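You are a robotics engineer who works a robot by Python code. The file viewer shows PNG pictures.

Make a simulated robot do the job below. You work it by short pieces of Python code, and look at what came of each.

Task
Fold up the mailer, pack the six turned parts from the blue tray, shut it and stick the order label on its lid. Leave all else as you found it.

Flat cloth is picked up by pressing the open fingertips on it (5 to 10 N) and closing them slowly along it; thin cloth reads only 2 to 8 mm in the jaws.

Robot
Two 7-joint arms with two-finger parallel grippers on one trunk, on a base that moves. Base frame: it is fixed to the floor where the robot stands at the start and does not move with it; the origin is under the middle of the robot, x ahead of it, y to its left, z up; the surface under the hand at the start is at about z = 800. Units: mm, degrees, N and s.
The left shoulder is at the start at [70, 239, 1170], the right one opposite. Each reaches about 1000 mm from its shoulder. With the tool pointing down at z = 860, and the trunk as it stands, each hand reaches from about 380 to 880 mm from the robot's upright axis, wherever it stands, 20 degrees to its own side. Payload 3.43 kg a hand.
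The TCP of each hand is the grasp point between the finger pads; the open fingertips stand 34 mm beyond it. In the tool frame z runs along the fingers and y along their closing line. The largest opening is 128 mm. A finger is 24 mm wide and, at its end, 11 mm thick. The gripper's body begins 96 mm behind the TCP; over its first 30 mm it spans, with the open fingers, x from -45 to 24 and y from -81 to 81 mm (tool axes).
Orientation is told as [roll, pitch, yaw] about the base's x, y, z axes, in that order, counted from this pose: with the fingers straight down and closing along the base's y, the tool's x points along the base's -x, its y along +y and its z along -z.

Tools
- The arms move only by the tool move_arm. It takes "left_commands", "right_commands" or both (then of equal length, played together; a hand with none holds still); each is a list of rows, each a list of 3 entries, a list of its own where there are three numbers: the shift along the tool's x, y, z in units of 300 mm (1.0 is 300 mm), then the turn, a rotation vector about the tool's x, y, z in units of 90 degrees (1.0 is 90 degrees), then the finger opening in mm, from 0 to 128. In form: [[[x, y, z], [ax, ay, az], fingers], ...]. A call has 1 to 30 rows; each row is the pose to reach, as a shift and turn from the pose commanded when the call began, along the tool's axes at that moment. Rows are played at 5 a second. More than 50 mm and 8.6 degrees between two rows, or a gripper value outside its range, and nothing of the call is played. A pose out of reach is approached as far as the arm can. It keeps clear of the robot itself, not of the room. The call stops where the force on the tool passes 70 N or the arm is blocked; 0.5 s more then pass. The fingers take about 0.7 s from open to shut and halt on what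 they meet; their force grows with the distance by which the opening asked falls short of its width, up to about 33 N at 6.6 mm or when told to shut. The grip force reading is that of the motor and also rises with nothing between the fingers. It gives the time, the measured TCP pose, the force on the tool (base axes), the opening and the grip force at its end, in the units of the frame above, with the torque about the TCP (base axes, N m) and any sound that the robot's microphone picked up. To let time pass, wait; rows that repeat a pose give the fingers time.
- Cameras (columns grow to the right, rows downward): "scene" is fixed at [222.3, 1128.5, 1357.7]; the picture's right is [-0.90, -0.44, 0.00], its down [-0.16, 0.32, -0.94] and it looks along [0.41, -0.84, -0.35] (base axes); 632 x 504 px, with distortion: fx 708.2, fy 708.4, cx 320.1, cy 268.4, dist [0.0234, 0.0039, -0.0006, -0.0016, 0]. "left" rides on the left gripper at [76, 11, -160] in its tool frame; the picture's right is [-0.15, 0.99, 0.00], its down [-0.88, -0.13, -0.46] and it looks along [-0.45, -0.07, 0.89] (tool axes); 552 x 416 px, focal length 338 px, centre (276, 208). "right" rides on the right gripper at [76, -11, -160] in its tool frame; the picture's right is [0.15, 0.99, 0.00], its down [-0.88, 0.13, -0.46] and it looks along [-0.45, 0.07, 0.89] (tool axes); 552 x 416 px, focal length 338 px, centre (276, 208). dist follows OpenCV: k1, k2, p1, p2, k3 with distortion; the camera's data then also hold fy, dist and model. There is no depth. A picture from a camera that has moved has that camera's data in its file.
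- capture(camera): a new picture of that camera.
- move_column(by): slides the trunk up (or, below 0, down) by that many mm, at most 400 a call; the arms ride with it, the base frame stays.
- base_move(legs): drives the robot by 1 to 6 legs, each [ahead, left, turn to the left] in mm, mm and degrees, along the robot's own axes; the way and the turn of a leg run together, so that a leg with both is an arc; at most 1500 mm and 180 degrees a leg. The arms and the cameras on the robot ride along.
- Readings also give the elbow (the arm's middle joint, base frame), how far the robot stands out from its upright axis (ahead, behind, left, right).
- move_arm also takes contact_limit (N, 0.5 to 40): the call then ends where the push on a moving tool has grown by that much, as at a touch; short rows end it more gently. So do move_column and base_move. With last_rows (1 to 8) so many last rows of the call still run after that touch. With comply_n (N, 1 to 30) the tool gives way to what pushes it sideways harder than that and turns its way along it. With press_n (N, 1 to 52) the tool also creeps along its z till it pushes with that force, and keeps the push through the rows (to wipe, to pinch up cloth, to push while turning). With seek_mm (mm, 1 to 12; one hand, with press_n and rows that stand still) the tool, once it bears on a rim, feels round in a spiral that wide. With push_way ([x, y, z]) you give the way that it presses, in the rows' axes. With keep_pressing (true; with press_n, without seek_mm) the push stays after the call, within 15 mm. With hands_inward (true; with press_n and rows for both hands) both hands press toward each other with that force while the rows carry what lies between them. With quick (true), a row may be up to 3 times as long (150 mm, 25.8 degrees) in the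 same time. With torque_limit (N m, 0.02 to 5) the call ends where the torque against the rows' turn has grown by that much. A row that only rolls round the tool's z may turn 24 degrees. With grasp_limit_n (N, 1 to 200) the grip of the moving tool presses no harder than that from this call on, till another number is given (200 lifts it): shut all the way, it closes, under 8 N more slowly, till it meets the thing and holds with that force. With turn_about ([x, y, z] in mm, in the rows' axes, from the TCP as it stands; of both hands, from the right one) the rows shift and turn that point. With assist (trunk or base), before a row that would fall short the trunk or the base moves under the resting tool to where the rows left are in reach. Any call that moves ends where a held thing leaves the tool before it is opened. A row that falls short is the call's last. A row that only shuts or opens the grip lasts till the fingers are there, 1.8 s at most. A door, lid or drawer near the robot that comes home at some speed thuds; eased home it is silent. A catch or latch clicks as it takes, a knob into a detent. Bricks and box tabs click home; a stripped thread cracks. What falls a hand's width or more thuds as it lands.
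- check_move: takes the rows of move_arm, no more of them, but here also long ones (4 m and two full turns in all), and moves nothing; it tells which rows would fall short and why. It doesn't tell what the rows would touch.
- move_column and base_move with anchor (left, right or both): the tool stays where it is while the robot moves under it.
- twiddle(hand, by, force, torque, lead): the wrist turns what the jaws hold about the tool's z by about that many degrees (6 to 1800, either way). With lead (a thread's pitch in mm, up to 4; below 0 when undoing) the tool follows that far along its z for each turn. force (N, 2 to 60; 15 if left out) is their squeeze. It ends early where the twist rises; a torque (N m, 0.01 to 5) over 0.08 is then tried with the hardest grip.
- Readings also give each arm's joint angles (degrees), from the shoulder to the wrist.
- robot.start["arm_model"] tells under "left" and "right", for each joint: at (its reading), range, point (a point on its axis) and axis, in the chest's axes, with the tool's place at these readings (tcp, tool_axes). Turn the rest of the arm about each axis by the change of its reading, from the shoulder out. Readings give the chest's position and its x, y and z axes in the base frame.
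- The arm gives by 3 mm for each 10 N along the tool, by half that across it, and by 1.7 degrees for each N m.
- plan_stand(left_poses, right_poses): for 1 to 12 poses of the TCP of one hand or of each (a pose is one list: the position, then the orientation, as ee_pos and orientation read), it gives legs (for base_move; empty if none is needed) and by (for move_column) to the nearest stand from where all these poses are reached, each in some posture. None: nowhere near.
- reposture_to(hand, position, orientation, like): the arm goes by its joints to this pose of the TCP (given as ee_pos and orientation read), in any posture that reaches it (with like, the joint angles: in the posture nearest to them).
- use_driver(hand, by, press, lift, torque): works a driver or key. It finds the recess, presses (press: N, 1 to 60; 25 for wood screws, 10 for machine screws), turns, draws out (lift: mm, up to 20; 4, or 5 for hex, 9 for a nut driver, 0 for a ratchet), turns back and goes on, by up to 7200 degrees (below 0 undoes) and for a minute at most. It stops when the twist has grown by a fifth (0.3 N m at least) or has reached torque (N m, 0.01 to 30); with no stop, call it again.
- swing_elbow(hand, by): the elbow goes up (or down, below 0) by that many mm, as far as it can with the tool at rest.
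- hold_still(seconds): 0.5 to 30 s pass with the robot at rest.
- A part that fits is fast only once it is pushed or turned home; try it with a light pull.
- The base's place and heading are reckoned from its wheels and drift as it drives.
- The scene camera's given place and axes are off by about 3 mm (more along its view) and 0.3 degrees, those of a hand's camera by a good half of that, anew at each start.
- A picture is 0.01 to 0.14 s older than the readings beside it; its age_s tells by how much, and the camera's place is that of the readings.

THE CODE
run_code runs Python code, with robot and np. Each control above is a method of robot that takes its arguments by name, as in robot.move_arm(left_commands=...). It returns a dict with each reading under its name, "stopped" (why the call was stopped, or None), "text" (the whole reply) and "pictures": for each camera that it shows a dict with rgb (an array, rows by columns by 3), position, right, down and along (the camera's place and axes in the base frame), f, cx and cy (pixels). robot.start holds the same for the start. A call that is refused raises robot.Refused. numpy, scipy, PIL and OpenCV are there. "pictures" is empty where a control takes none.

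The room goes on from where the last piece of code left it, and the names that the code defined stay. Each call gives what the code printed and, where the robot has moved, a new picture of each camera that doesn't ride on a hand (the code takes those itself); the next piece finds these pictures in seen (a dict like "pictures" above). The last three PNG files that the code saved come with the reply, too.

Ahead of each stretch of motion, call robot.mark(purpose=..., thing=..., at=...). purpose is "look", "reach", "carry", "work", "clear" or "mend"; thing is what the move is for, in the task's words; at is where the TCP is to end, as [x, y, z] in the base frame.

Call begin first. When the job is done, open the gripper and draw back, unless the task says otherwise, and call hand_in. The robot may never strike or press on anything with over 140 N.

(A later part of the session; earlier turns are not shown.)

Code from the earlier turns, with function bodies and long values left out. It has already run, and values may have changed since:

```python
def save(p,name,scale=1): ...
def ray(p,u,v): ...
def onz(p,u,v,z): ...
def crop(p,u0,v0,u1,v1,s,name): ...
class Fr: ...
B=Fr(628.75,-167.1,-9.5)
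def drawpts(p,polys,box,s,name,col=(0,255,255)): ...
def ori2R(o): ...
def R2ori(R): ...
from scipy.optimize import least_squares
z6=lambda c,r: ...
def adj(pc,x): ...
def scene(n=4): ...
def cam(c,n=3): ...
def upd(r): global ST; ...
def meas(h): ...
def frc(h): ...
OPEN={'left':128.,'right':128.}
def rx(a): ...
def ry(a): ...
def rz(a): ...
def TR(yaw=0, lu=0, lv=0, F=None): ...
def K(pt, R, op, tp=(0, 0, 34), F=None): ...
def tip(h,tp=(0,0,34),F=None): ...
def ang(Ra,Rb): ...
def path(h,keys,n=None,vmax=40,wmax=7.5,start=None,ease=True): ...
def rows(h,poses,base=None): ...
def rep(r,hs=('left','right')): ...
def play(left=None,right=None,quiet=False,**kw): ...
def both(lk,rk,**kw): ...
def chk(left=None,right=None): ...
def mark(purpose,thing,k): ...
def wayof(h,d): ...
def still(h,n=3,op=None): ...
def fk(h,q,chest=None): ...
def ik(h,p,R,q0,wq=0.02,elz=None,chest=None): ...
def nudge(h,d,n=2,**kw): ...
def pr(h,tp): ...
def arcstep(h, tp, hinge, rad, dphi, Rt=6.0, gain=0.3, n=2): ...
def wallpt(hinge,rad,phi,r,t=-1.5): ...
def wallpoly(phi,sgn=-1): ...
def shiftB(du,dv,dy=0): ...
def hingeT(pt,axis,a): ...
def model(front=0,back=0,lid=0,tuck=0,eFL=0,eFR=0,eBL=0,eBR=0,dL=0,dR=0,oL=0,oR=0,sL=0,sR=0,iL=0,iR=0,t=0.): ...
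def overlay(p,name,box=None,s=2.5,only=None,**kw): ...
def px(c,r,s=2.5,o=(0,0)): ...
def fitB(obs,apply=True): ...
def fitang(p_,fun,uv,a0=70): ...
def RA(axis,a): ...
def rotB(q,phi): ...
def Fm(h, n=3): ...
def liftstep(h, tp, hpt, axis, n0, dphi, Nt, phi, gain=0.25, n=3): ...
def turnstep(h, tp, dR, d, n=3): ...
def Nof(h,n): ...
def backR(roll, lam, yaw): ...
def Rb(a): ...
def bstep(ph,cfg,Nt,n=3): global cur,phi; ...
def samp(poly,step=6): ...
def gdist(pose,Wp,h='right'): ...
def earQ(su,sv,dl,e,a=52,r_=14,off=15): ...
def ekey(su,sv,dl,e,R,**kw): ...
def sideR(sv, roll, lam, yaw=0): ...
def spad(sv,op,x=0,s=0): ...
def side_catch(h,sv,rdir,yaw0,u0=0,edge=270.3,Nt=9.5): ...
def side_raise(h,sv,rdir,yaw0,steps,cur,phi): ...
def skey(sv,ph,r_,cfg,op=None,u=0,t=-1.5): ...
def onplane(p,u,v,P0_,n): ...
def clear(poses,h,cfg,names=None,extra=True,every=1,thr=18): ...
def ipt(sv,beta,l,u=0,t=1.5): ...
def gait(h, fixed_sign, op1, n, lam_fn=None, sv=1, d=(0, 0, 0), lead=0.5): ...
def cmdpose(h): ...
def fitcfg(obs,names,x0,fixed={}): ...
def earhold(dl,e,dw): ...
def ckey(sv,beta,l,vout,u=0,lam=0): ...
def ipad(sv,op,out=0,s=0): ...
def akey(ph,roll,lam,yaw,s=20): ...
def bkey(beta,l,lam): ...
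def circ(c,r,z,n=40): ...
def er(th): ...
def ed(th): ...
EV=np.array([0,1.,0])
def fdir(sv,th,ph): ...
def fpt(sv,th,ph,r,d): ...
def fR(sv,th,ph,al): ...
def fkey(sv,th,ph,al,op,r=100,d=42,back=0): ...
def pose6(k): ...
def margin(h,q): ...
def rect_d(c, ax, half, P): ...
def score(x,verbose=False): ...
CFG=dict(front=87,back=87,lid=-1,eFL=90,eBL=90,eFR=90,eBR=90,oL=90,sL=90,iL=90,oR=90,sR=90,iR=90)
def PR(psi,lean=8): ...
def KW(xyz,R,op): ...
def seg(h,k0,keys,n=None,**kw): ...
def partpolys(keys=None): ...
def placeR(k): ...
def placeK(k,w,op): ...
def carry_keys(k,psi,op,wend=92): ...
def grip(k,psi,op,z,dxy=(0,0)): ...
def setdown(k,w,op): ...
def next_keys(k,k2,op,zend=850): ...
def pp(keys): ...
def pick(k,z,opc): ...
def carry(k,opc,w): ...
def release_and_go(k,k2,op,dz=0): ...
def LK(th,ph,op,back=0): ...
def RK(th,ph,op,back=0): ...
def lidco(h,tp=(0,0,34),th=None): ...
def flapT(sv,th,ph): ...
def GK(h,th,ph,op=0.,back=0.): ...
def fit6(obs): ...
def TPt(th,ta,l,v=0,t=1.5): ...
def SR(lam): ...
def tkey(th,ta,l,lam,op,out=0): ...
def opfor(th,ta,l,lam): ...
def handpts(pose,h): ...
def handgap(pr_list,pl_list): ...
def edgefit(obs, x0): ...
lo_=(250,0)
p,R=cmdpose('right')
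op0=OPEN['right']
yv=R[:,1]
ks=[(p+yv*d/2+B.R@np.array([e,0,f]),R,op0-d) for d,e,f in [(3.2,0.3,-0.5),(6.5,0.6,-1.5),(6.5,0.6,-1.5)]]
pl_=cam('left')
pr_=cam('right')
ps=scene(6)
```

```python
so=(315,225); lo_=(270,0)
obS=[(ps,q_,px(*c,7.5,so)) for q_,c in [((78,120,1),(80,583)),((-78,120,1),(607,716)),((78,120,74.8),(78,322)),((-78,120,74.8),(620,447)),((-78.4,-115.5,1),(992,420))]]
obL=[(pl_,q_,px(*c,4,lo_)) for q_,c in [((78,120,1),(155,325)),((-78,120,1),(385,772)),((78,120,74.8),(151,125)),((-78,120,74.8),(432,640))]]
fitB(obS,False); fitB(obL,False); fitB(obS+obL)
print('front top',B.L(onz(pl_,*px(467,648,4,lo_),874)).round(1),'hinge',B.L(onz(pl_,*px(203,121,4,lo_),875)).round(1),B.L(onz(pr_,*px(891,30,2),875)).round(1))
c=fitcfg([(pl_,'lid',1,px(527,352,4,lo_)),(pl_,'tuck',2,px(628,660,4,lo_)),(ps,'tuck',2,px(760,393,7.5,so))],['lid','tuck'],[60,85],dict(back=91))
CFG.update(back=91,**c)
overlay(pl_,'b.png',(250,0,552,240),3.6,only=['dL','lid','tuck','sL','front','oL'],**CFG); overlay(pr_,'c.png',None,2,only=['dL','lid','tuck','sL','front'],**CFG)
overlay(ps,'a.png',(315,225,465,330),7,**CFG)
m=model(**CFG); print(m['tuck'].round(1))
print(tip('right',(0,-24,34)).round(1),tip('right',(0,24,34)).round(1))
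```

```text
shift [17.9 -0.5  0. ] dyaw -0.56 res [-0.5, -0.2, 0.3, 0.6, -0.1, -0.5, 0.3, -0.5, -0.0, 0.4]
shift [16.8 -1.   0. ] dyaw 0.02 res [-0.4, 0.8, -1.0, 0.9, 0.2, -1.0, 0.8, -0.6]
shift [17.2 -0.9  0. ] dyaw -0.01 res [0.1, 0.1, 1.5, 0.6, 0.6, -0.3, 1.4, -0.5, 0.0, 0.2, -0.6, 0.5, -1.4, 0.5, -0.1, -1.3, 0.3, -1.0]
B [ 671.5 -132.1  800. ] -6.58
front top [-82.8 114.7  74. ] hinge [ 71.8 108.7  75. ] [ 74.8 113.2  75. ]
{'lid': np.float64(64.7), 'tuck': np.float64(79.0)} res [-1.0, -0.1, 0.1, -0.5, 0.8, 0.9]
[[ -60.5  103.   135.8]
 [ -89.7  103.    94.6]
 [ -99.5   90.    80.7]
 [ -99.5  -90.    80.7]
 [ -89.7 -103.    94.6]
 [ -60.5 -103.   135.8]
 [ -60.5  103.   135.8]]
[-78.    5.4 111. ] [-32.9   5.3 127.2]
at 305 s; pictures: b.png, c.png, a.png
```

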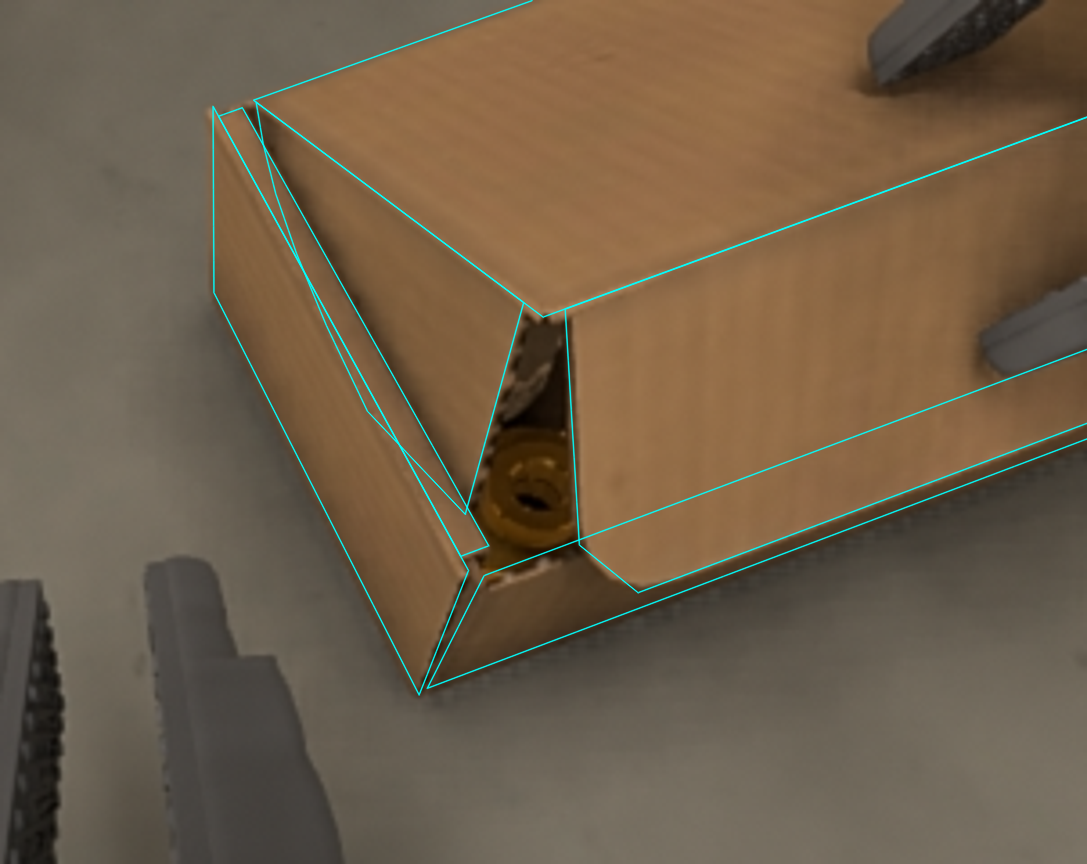

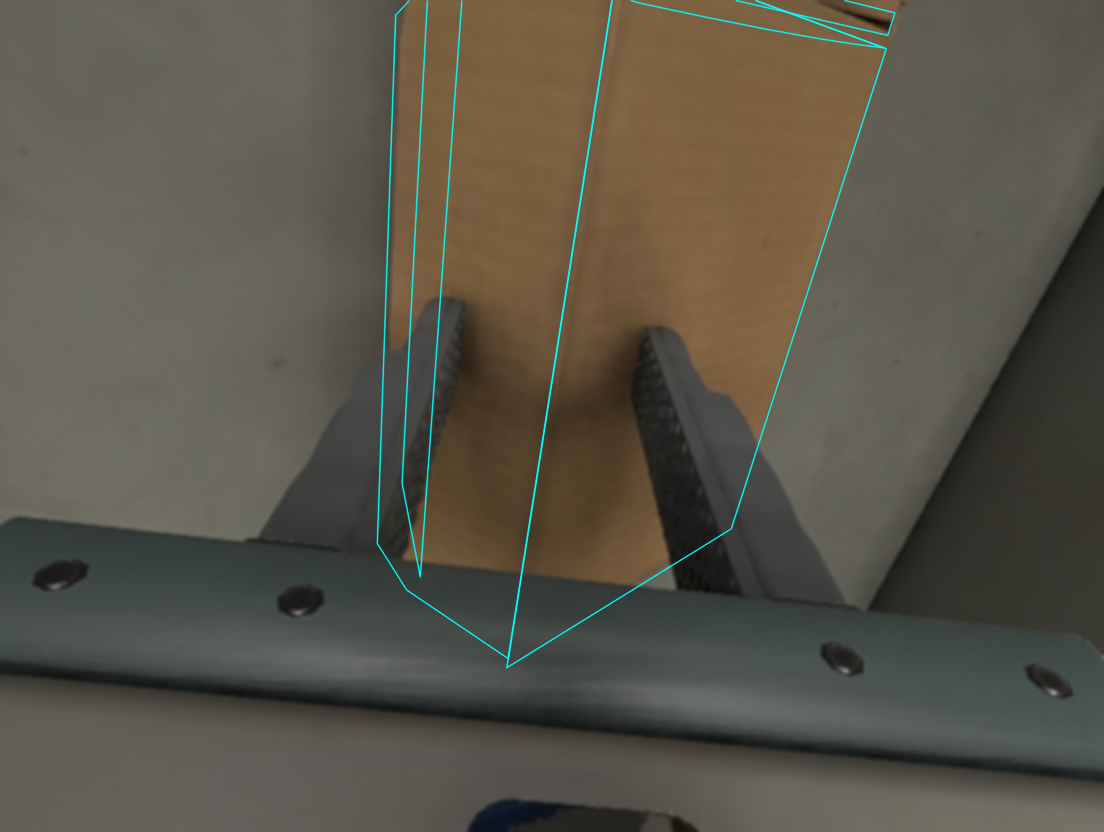

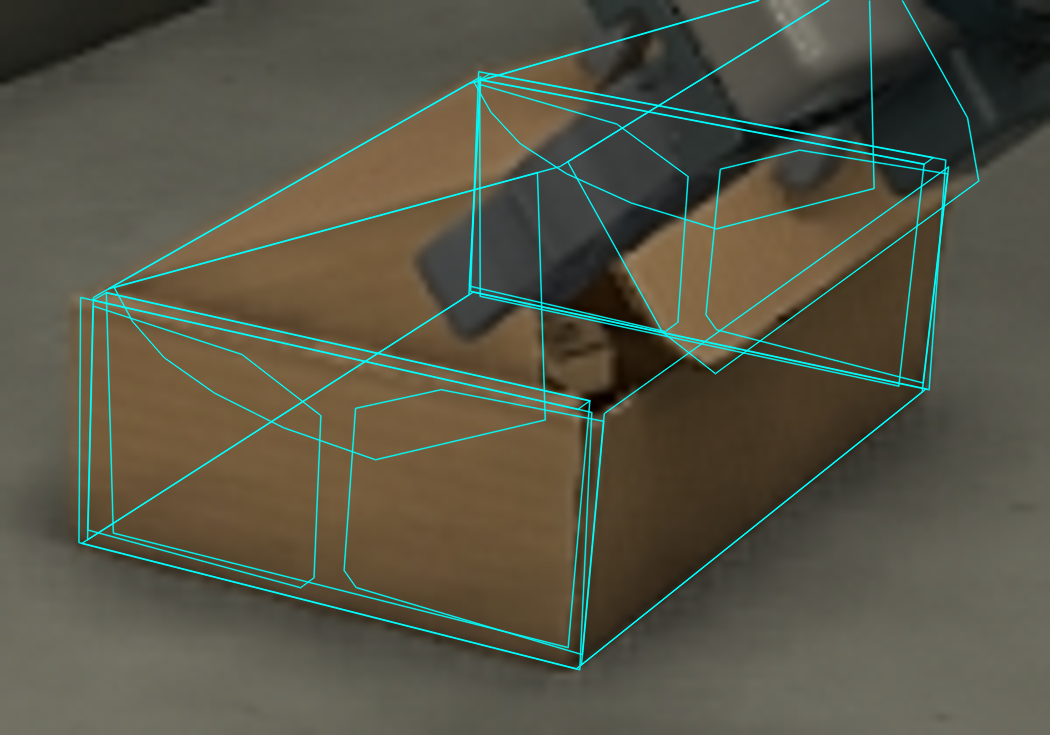

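```python
HH=np.array([75.5,0,74.4])
RS=TR(180,0,20)
kl=[K((10,195,150),TR(168,-24,16),30),K((88,120,125),TR(178,-5,20),50),K((103,35,85),RS,60),K((99,8,48),RS,60)]
a=path('left',kl); kc=K((90.5,8,48),RS,60)
print(len(a)); c_=chk(left=a+[kc])
clear(a,'left',CFG,names=['lid','dL','tuck','sL','back','oL'],thr=30)
print(handgap([(*meas('right'),48.)]*len(a),a))
print(B.L(kc[0]+kc[1]@np.array([-12,35,34])).round(1),B.L(kc[0]+kc[1]@np.array([-12,-35,34])).round(1))
```

```text
11
every row is in reach
{'back-fm': (10.7, 10), 'back-fp': (11.1, 10), 'lid-fp': (11.3, 10), 'lid-fm': (11.3, 10), 'oL-fm': (23.7, 7), 'sL-fm': (25.3, 7), 'dL-fm': (27.1, 7)}
(52, 'cam')
[ 78.5 -24.9  60. ] [78.5 40.9 36. ]
at 305 s; pictures: scene
```

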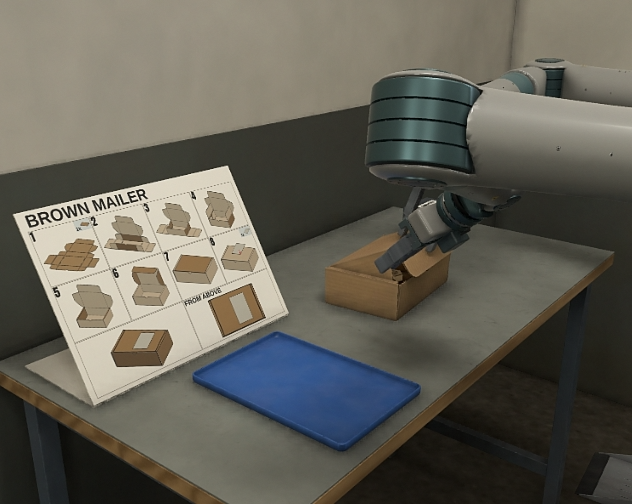

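```python
a=path('left',kl[:3]+[K((98,10,52),RS,60)])+[K((93,8,48),RS,60),K((89.5,8,48),RS,60)]
mark('mend','back wall of the mailer, as a stop',a[-1])
r=play(left=a); rep(r,['right'])
pl_=cam('left'); pr_=cam('right'); ps=scene(4)
overlay(pl_,'b.png',None,2,only=['back','lid','tuck','sL','sR','oL'],**CFG); overlay(pr_,'c.png',None,2,only=['dL','lid','tuck','sL','front'],**CFG)
overlay(ps,'a.png',(315,225,465,330),7,**CFG)
```

```text
left tip [91.2  4.8 47.4] F(uvw) [ 2.6 -0.3 -0.1] T [ 0.06 -0.   -0.12] op 59.5 g 0.1 q [88, -10, -106, 29, -60, 70, 27]
 t 308.7 stopped: None ["left joints allow a turn about the tool's z of: [200.0, -150.0]"]
right tip [-55.    5.6 117.7] F(uvw) [-3.1  1.7  2.9] T [ 0.01  0.07 -0.03] op 48.9 g 1.0 q [92, 32, -93, 116, -110, 87, 1]
 t 308.7 stopped: None ["left joints allow a turn about the tool's z of: [200.0, -150.0]"]
at 309 s; pictures: scene, b.png, c.png, a.png
```

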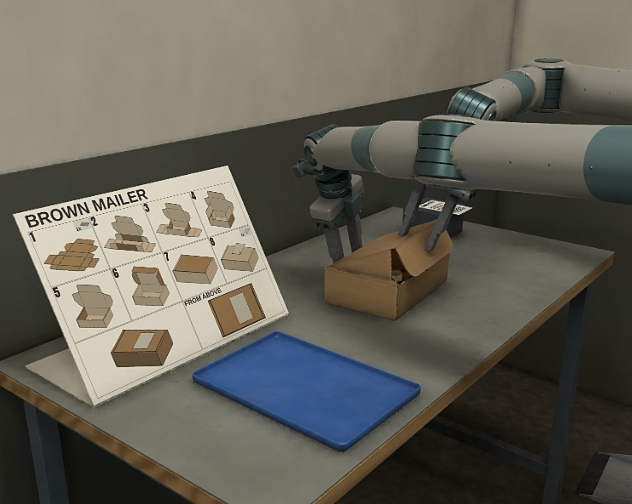

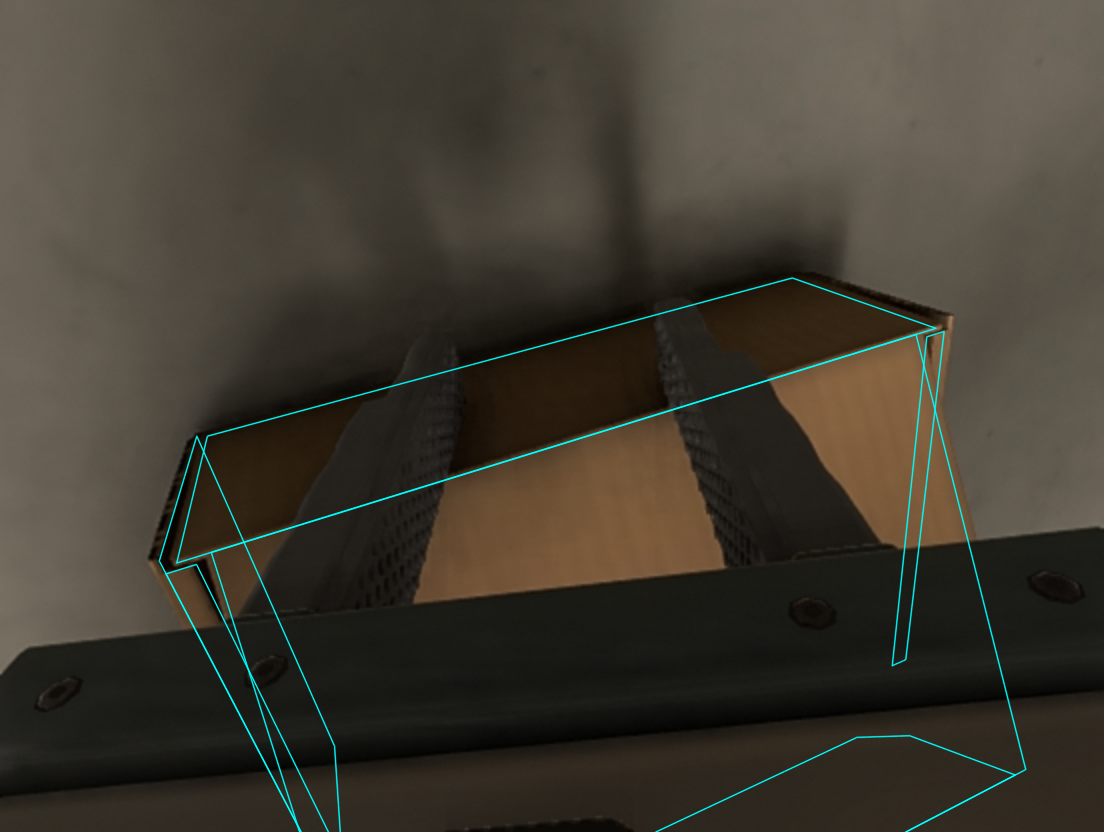

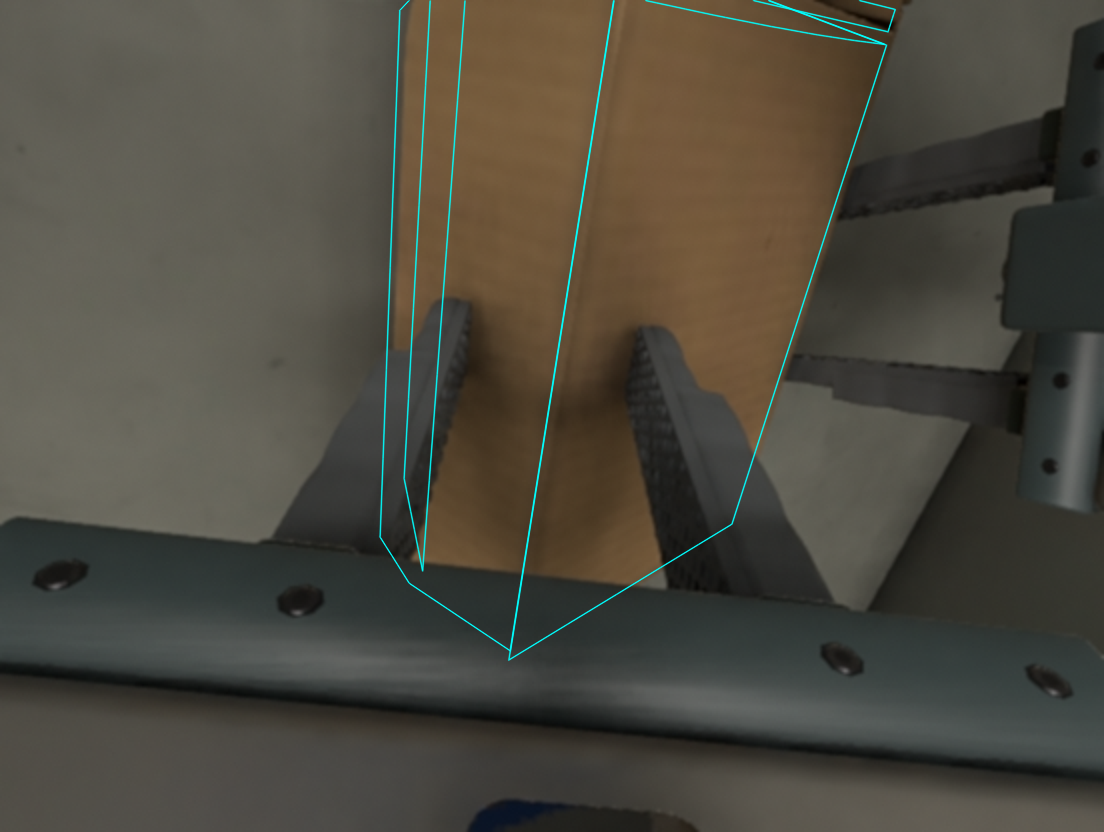

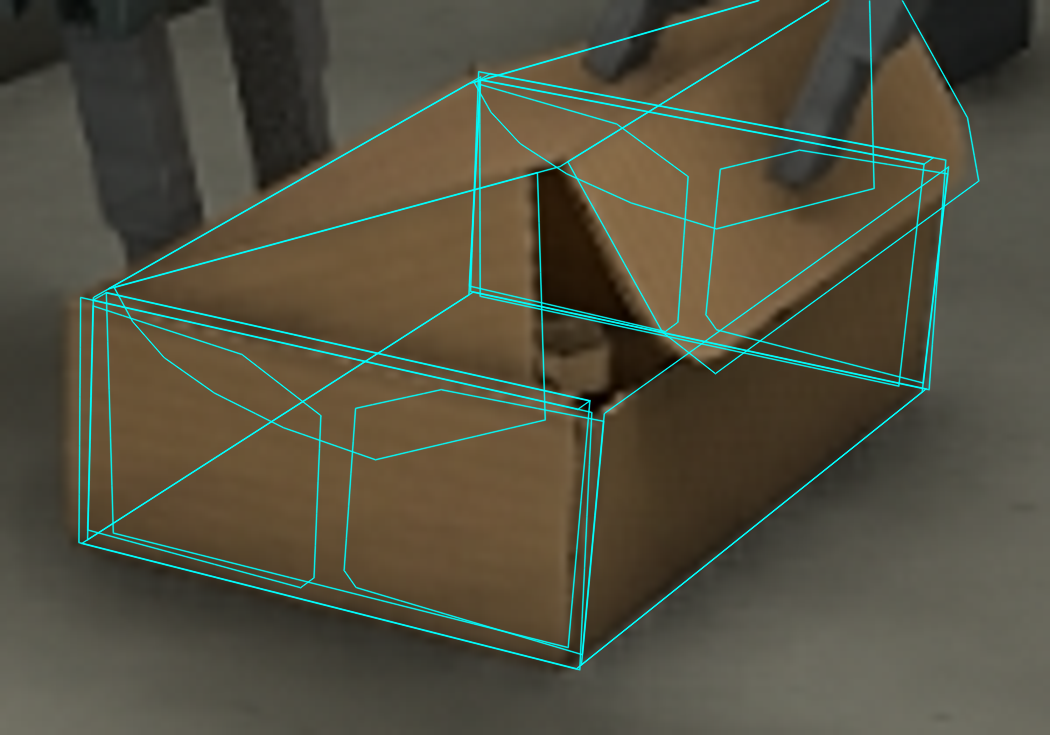

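```python
p,R=meas('right')   # after the stop the commanded pose is the measured one
def rstep(ds,op=None,base=None):
    # shifts in box axes from the pose commanded now
    R_=meas('right')[1]
    rws=[[(R_.T@(B.R@np.array(d,float))/300).tolist(),[0,0,0],float(OPEN['right'] if op is None else op)] for d in ds]
    r=robot.move_arm(right_commands=rws); upd(r); rep(r); return r
mark('work','tuck flap of the lid',p+B.R@np.array([18,0,10.]))
r=rstep([(2.5,0,2.5),(5.5,0,5),(8.5,0,7),(11,0,8.5)])
pr_=cam('right'); ps=scene(4)
crop(pr_,150,0,400,250,4,'c.png'); crop(ps,355,215,465,325,9,'a.png')
```

```text
left tip [91.2  5.  47.5] F(uvw) [ 3.4 -0.1 -0.6] T [ 0.04 -0.06 -0.07] op 59.5 g 0.1 q [88, -10, -106, 29, -60, 70, 27]
right tip [-45.8   5.1 126.8] F(uvw) [-5.4  3.1  2. ] T [ 0.04  0.22 -0.03] op 49.1 g 1.6 q [92, 32, -93, 114, -108, 87, -1]
 t 309.9 stopped: None ["right joints allow a turn about the tool's z of: [180.0, -170.0]"]
at 310 s; pictures: scene, c.png, a.png
```

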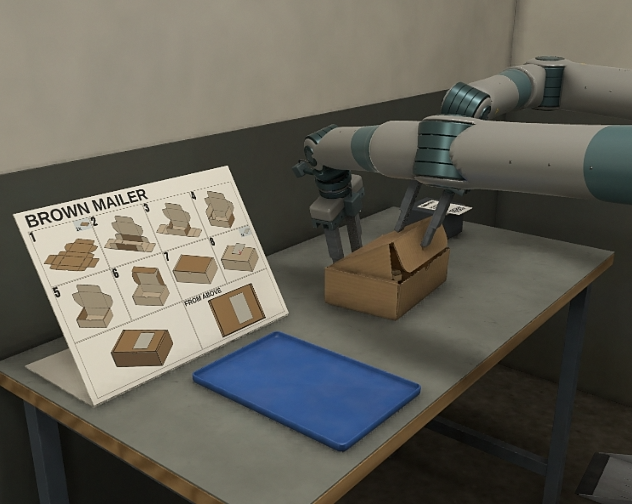

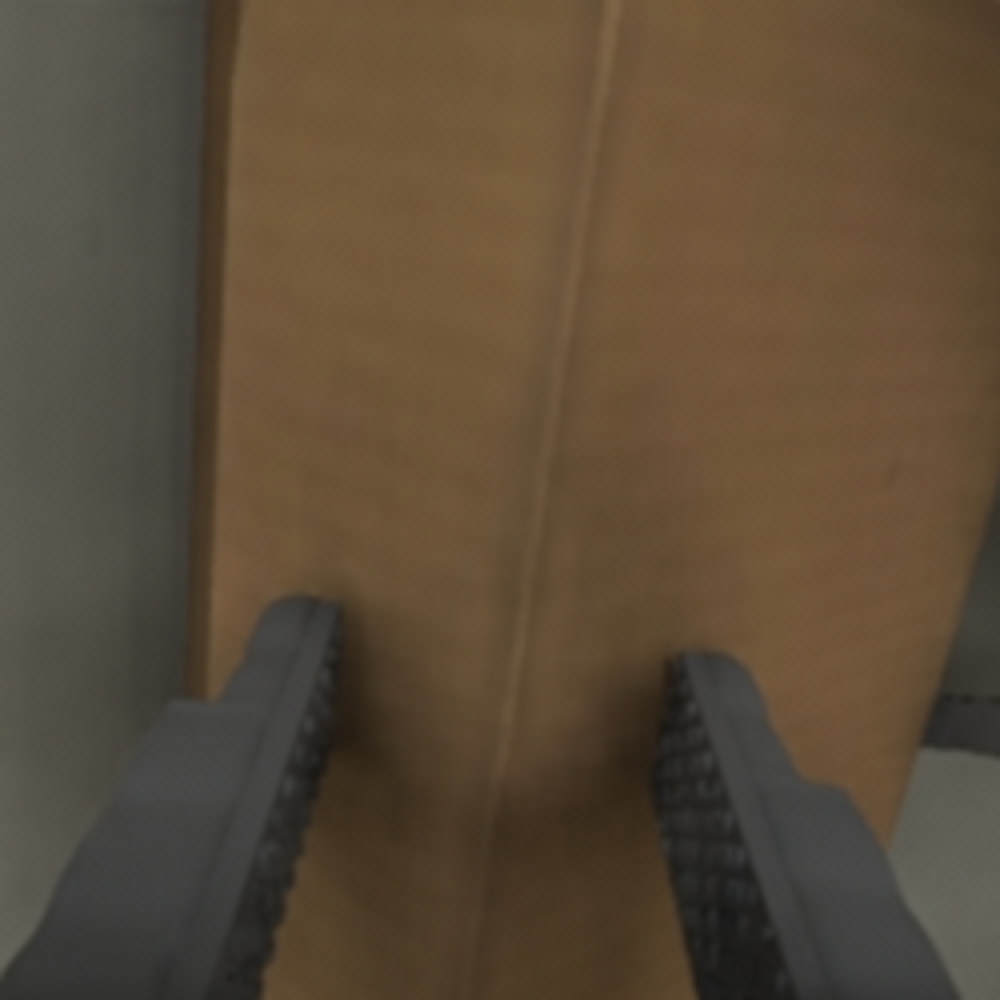

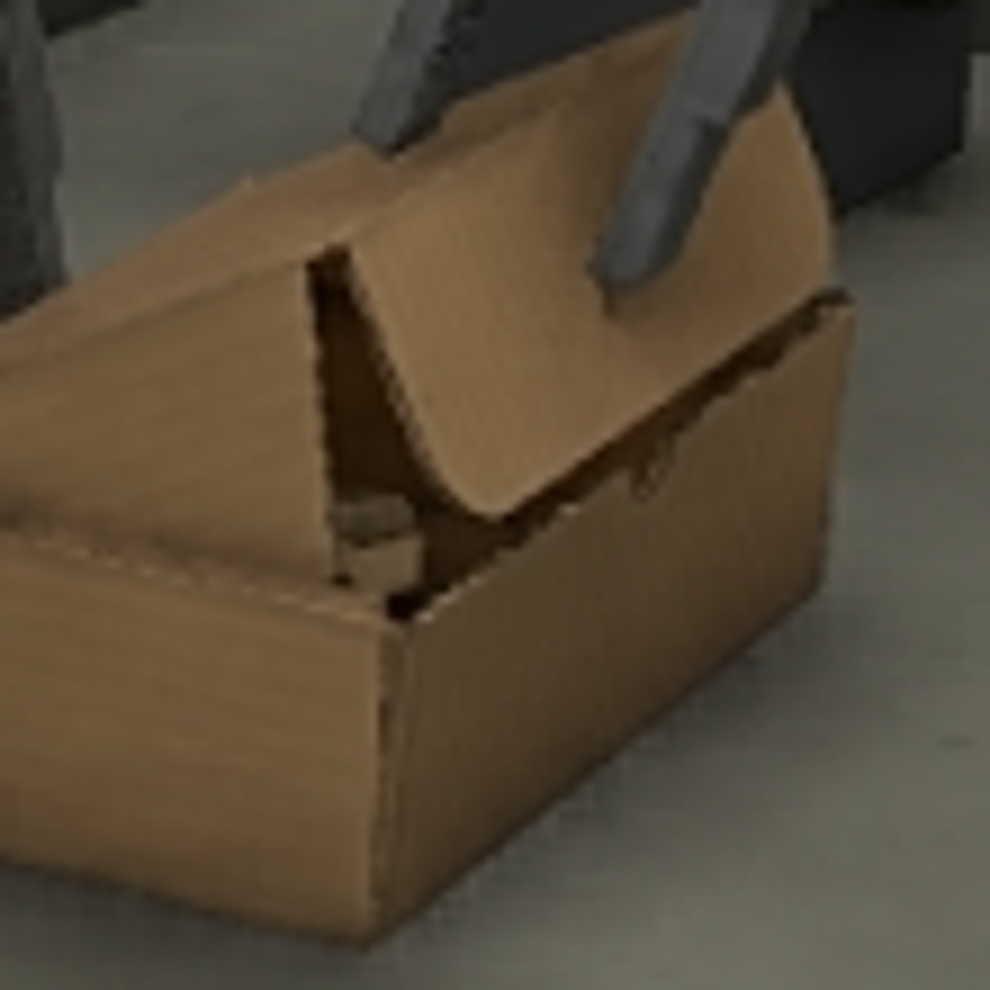

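```python
r=rstep([(3,0.5,0),(6,1,-0.7),(8,1,-1.5)])
pr_=cam('right'); ps=scene(4)
crop(pr_,150,0,400,250,4,'c.png'); crop(ps,355,215,465,325,9,'a.png')
```

```text
left tip [91.3  5.  47.5] F(uvw) [3.5 0.1 0.4] T [ 0.02 -0.03 -0.06] op 59.7 g 0.2 q [88, -10, -106, 29, -60, 70, 27]
right tip [-37.2   5.2 125.2] F(uvw) [-6.1 -1.6  2.2] T [-0.13  0.25  0.09] op 49.1 g 2.3 q [92, 32, -93, 112, -108, 87, -2]
 t 310.9 stopped: None ["right joints allow a turn about the tool's z of: [190.0, -170.0]"]
at 311 s; pictures: scene, c.png, a.png
```

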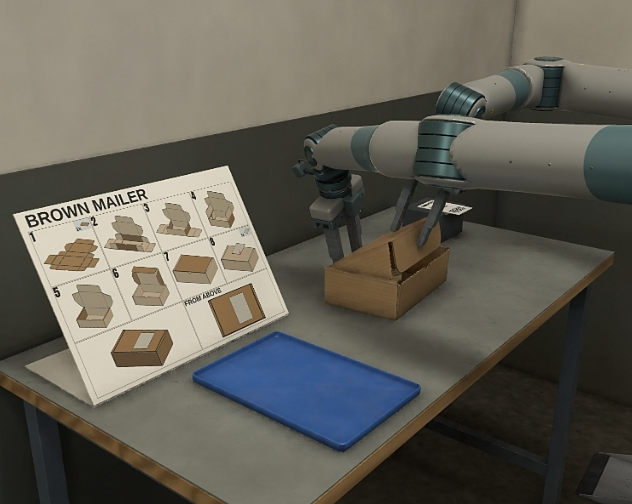

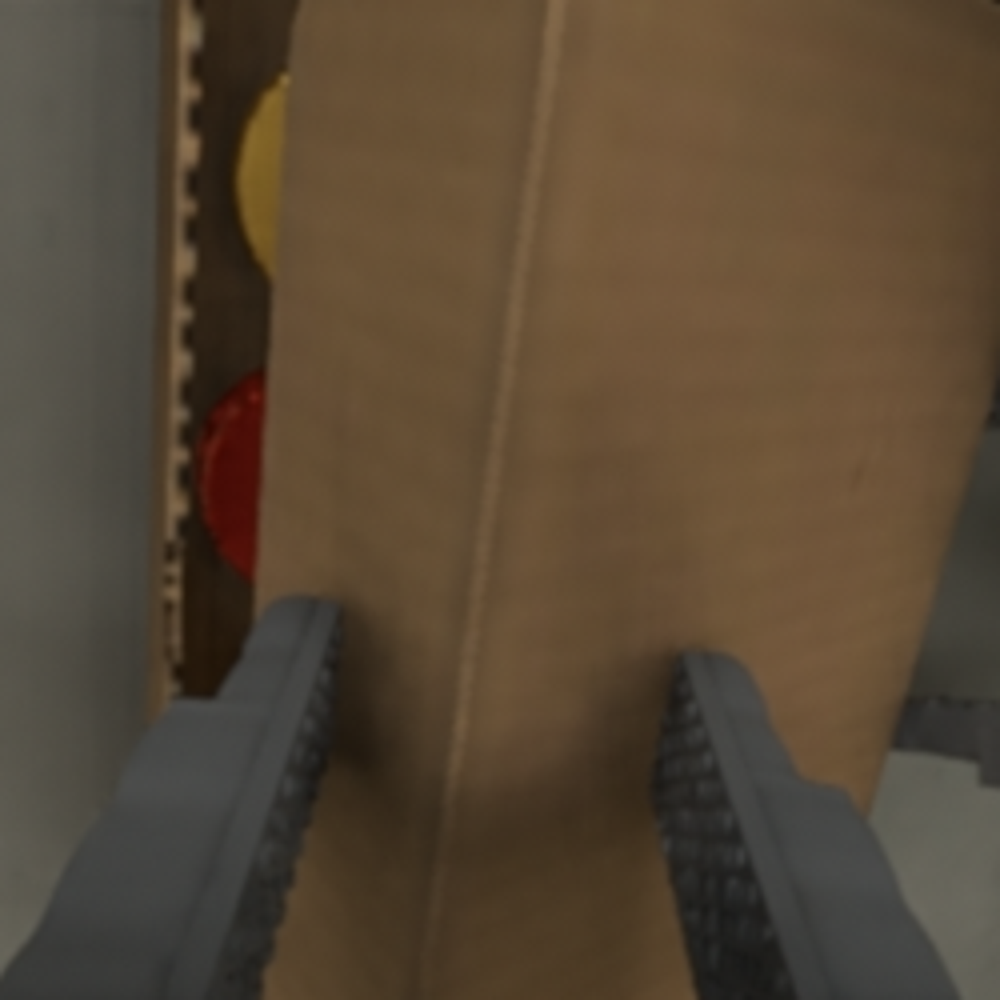

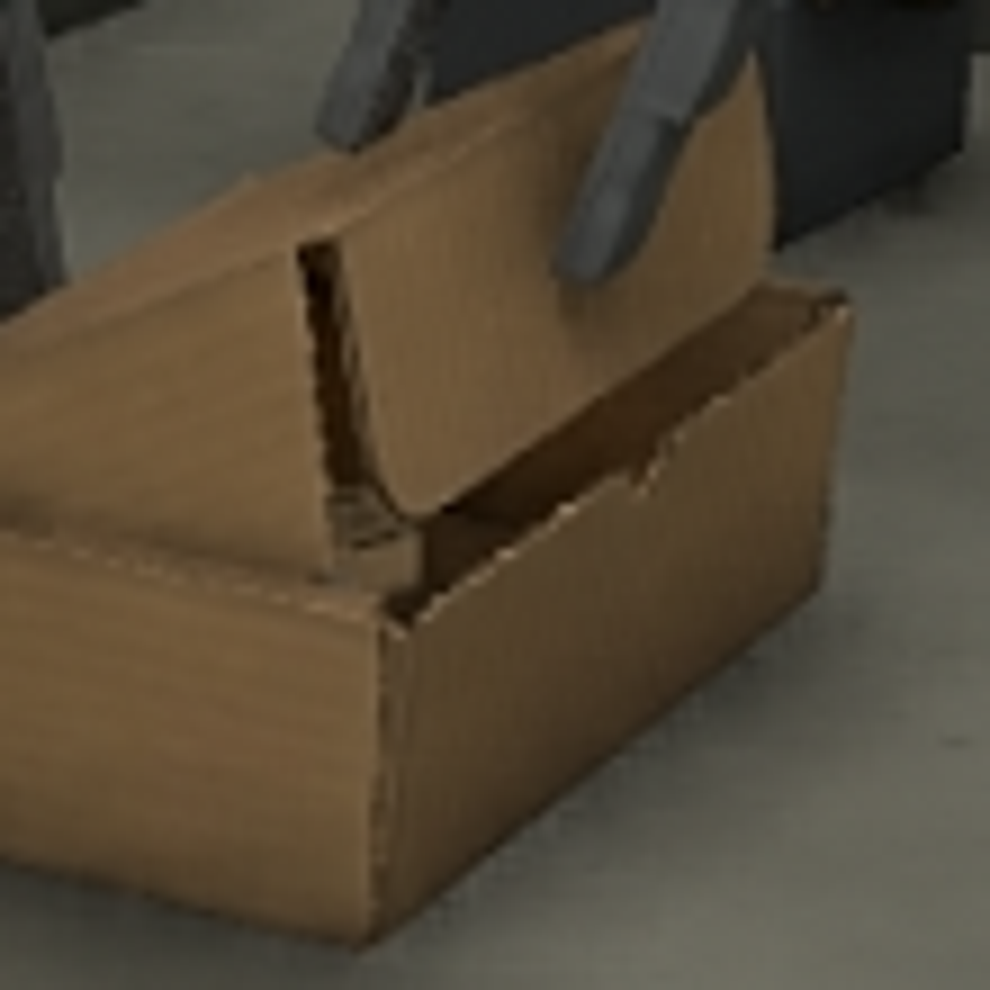

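```python
r=rstep([(-1.7,0,-3.5),(-4.2,0,-9),(-6.7,0,-15),(-8.8,0,-21),(-10.2,0,-25)])
pr_=cam('right'); ps=scene(4)
crop(pr_,150,0,400,250,4,'c.png'); crop(ps,315,215,465,325,7.5,'a.png')
```

```text
left tip [91.3  5.1 47.5] F(uvw) [ 3.8  0.2 -0.3] T [ 0.01 -0.05 -0.07] op 59.6 g 0.6 q [88, -10, -106, 29, -60, 70, 27]
right tip [-46.5   6.1 100.7] F(uvw) [-4.7 -2.9  4.7] T [-0.1  -0.1  -0.07] op 49.6 g 3.7 q [90, 32, -94, 114, -112, 86, 0]
 t 312.5 stopped: None ["right joints allow a turn about the tool's z of: [190.0, -180.0]"]
at 313 s; pictures: scene, c.png, a.png
```

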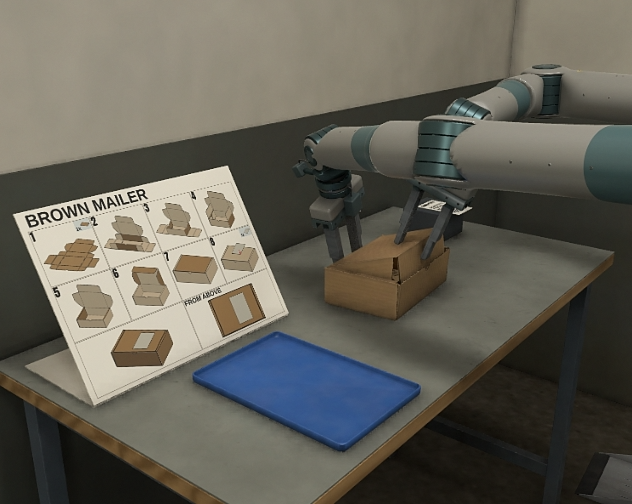

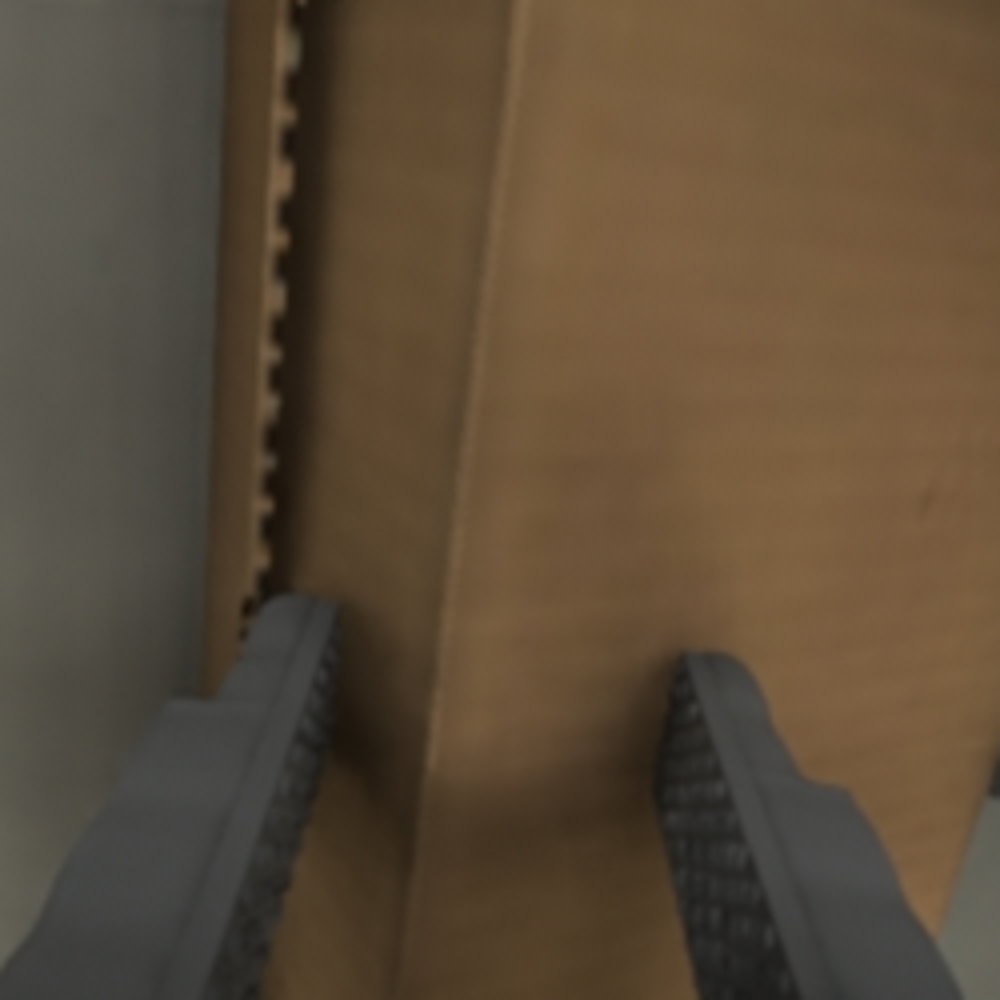

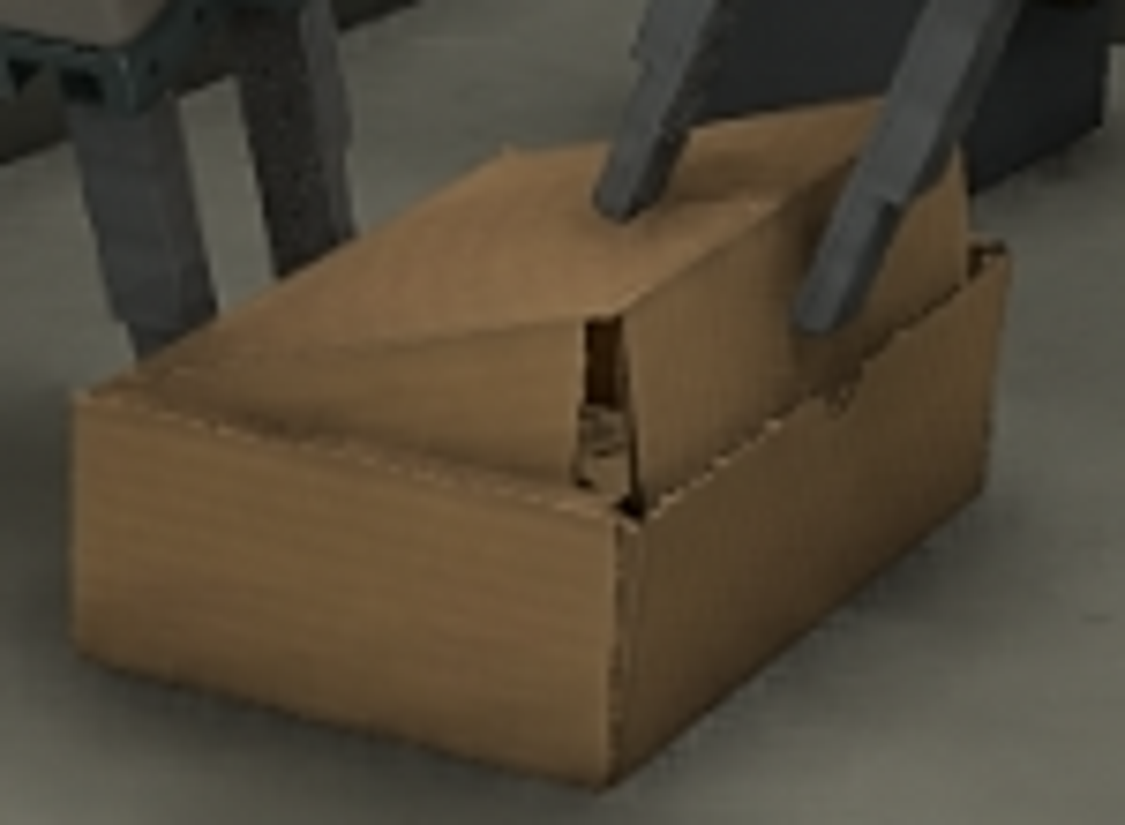

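```python
R_=meas('right')[1]; yb=B.R.T@R_[:,1]; op0=OPEN['right']
steps=[(10,0,-1),(21,-1,-3),(25,-2.7,-8),(25,-4.2,-15),(25,-5.3,-22),(25,-5.9,-28),(25,-6,-32),(25,-6,-35)]
rws=[[(R_.T@(B.R@(np.array([du,0,dw])-yb*do/2))/300).tolist(),[0,0,0],float(op0+do)] for do,du,dw in steps]
mark('work','lid of the mailer',meas('right')[0]+B.R@(np.array([-6,0,-35.])-yb*12.5))
r=robot.move_arm(right_commands=rws); upd(r); OPEN['right']=op0+25; rep(r)
print('rear pad',tip('right',(0,OPEN['right']/2,34)).round(1))
pr_=cam('right'); ps=scene(4)
save(pr_,'c.png',2); crop(ps,315,215,465,325,7.5,'a.png')
```

```text
left tip [90.6  4.9 47.2] F(uvw) [-0.4  0.5  0.1] T [-0.    0.01  0.01] op 59.6 g 0.2 q [88, -10, -106, 29, -60, 70, 27]
right tip [-63.5   5.9  61.6] F(uvw) [ 0.8 -1.5  3.8] T [-0.05 -0.18 -0.01] op 73.6 g 1.8 q [86, 32, -96, 116, -117, 85, 4]
 t 314.6 stopped: None ["right joints allow a turn about the tool's z of: [190.0, -190.0]"]
rear pad [-29.    5.7  74.3]
at 315 s; pictures: scene, c.png, a.png
```

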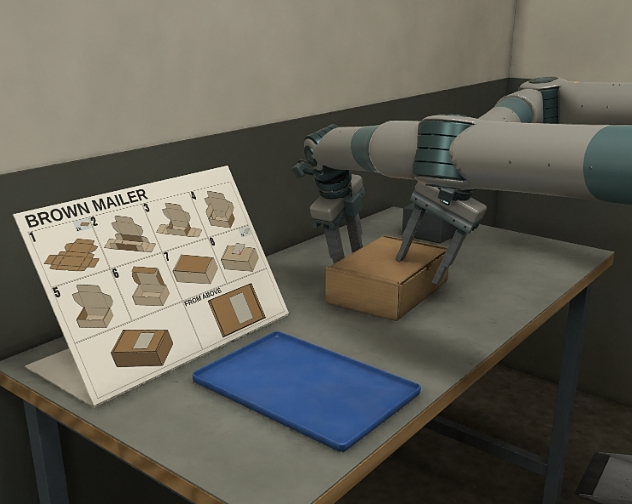

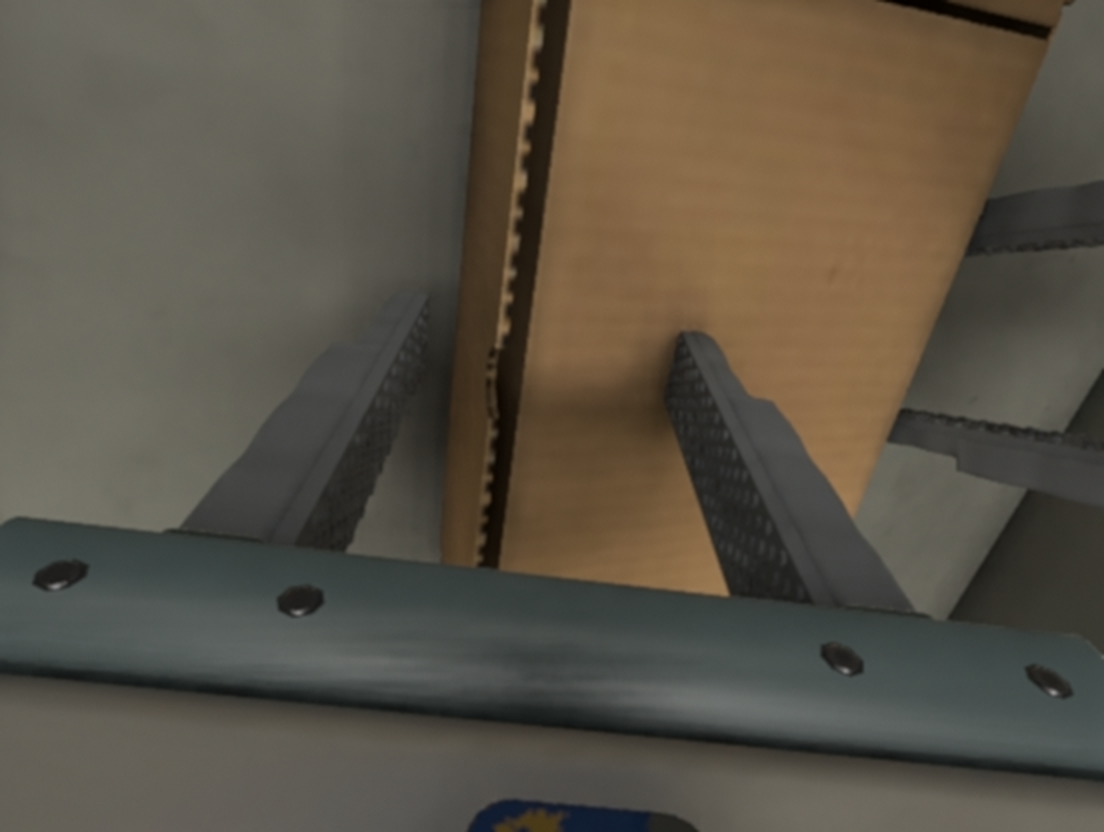

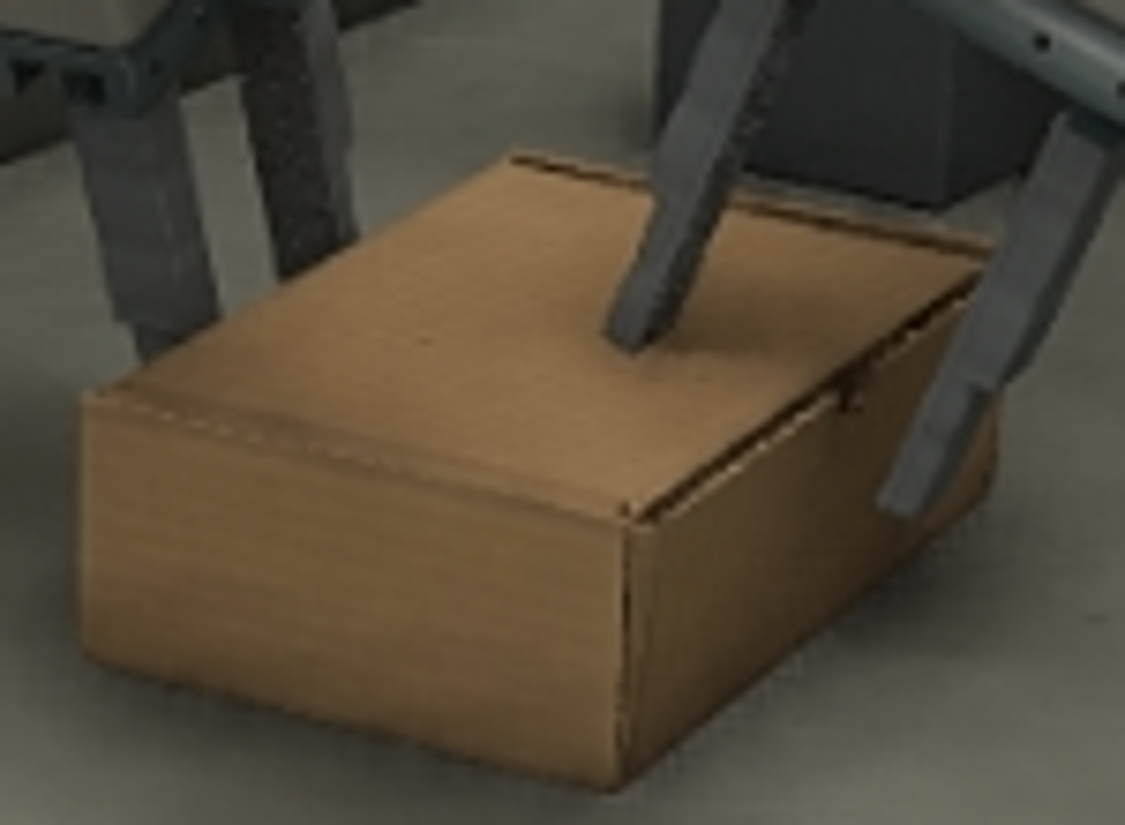

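```python
r=rstep([(0,0,-2.5),(0,0,-5),(0,0,-6)])
print('rear pad',tip('right',(0,OPEN['right']/2,34)).round(1))
ps=scene(4); crop(ps,315,215,465,325,7.5,'a.png')
```

```text
left tip [90.5  6.5 46. ] F(uvw) [ 0.1 -1.   0.7] T [-0.01 -0.05 -0.01] op 59.6 g 0.0 q [88, -10, -106, 29, -60, 70, 27]
right tip [-62.8   6.3  59.3] F(uvw) [-0.3 -0.8  8.4] T [-0.04 -0.46 -0.06] op 74.1 g 1.5 q [86, 32, -96, 116, -118, 85, 4]
 t 315.4 stopped: None ["right joints allow a turn about the tool's z of: [190.0, -190.0]"]
rear pad [-28.3   6.1  72.2]
at 315 s; pictures: scene, a.png
```

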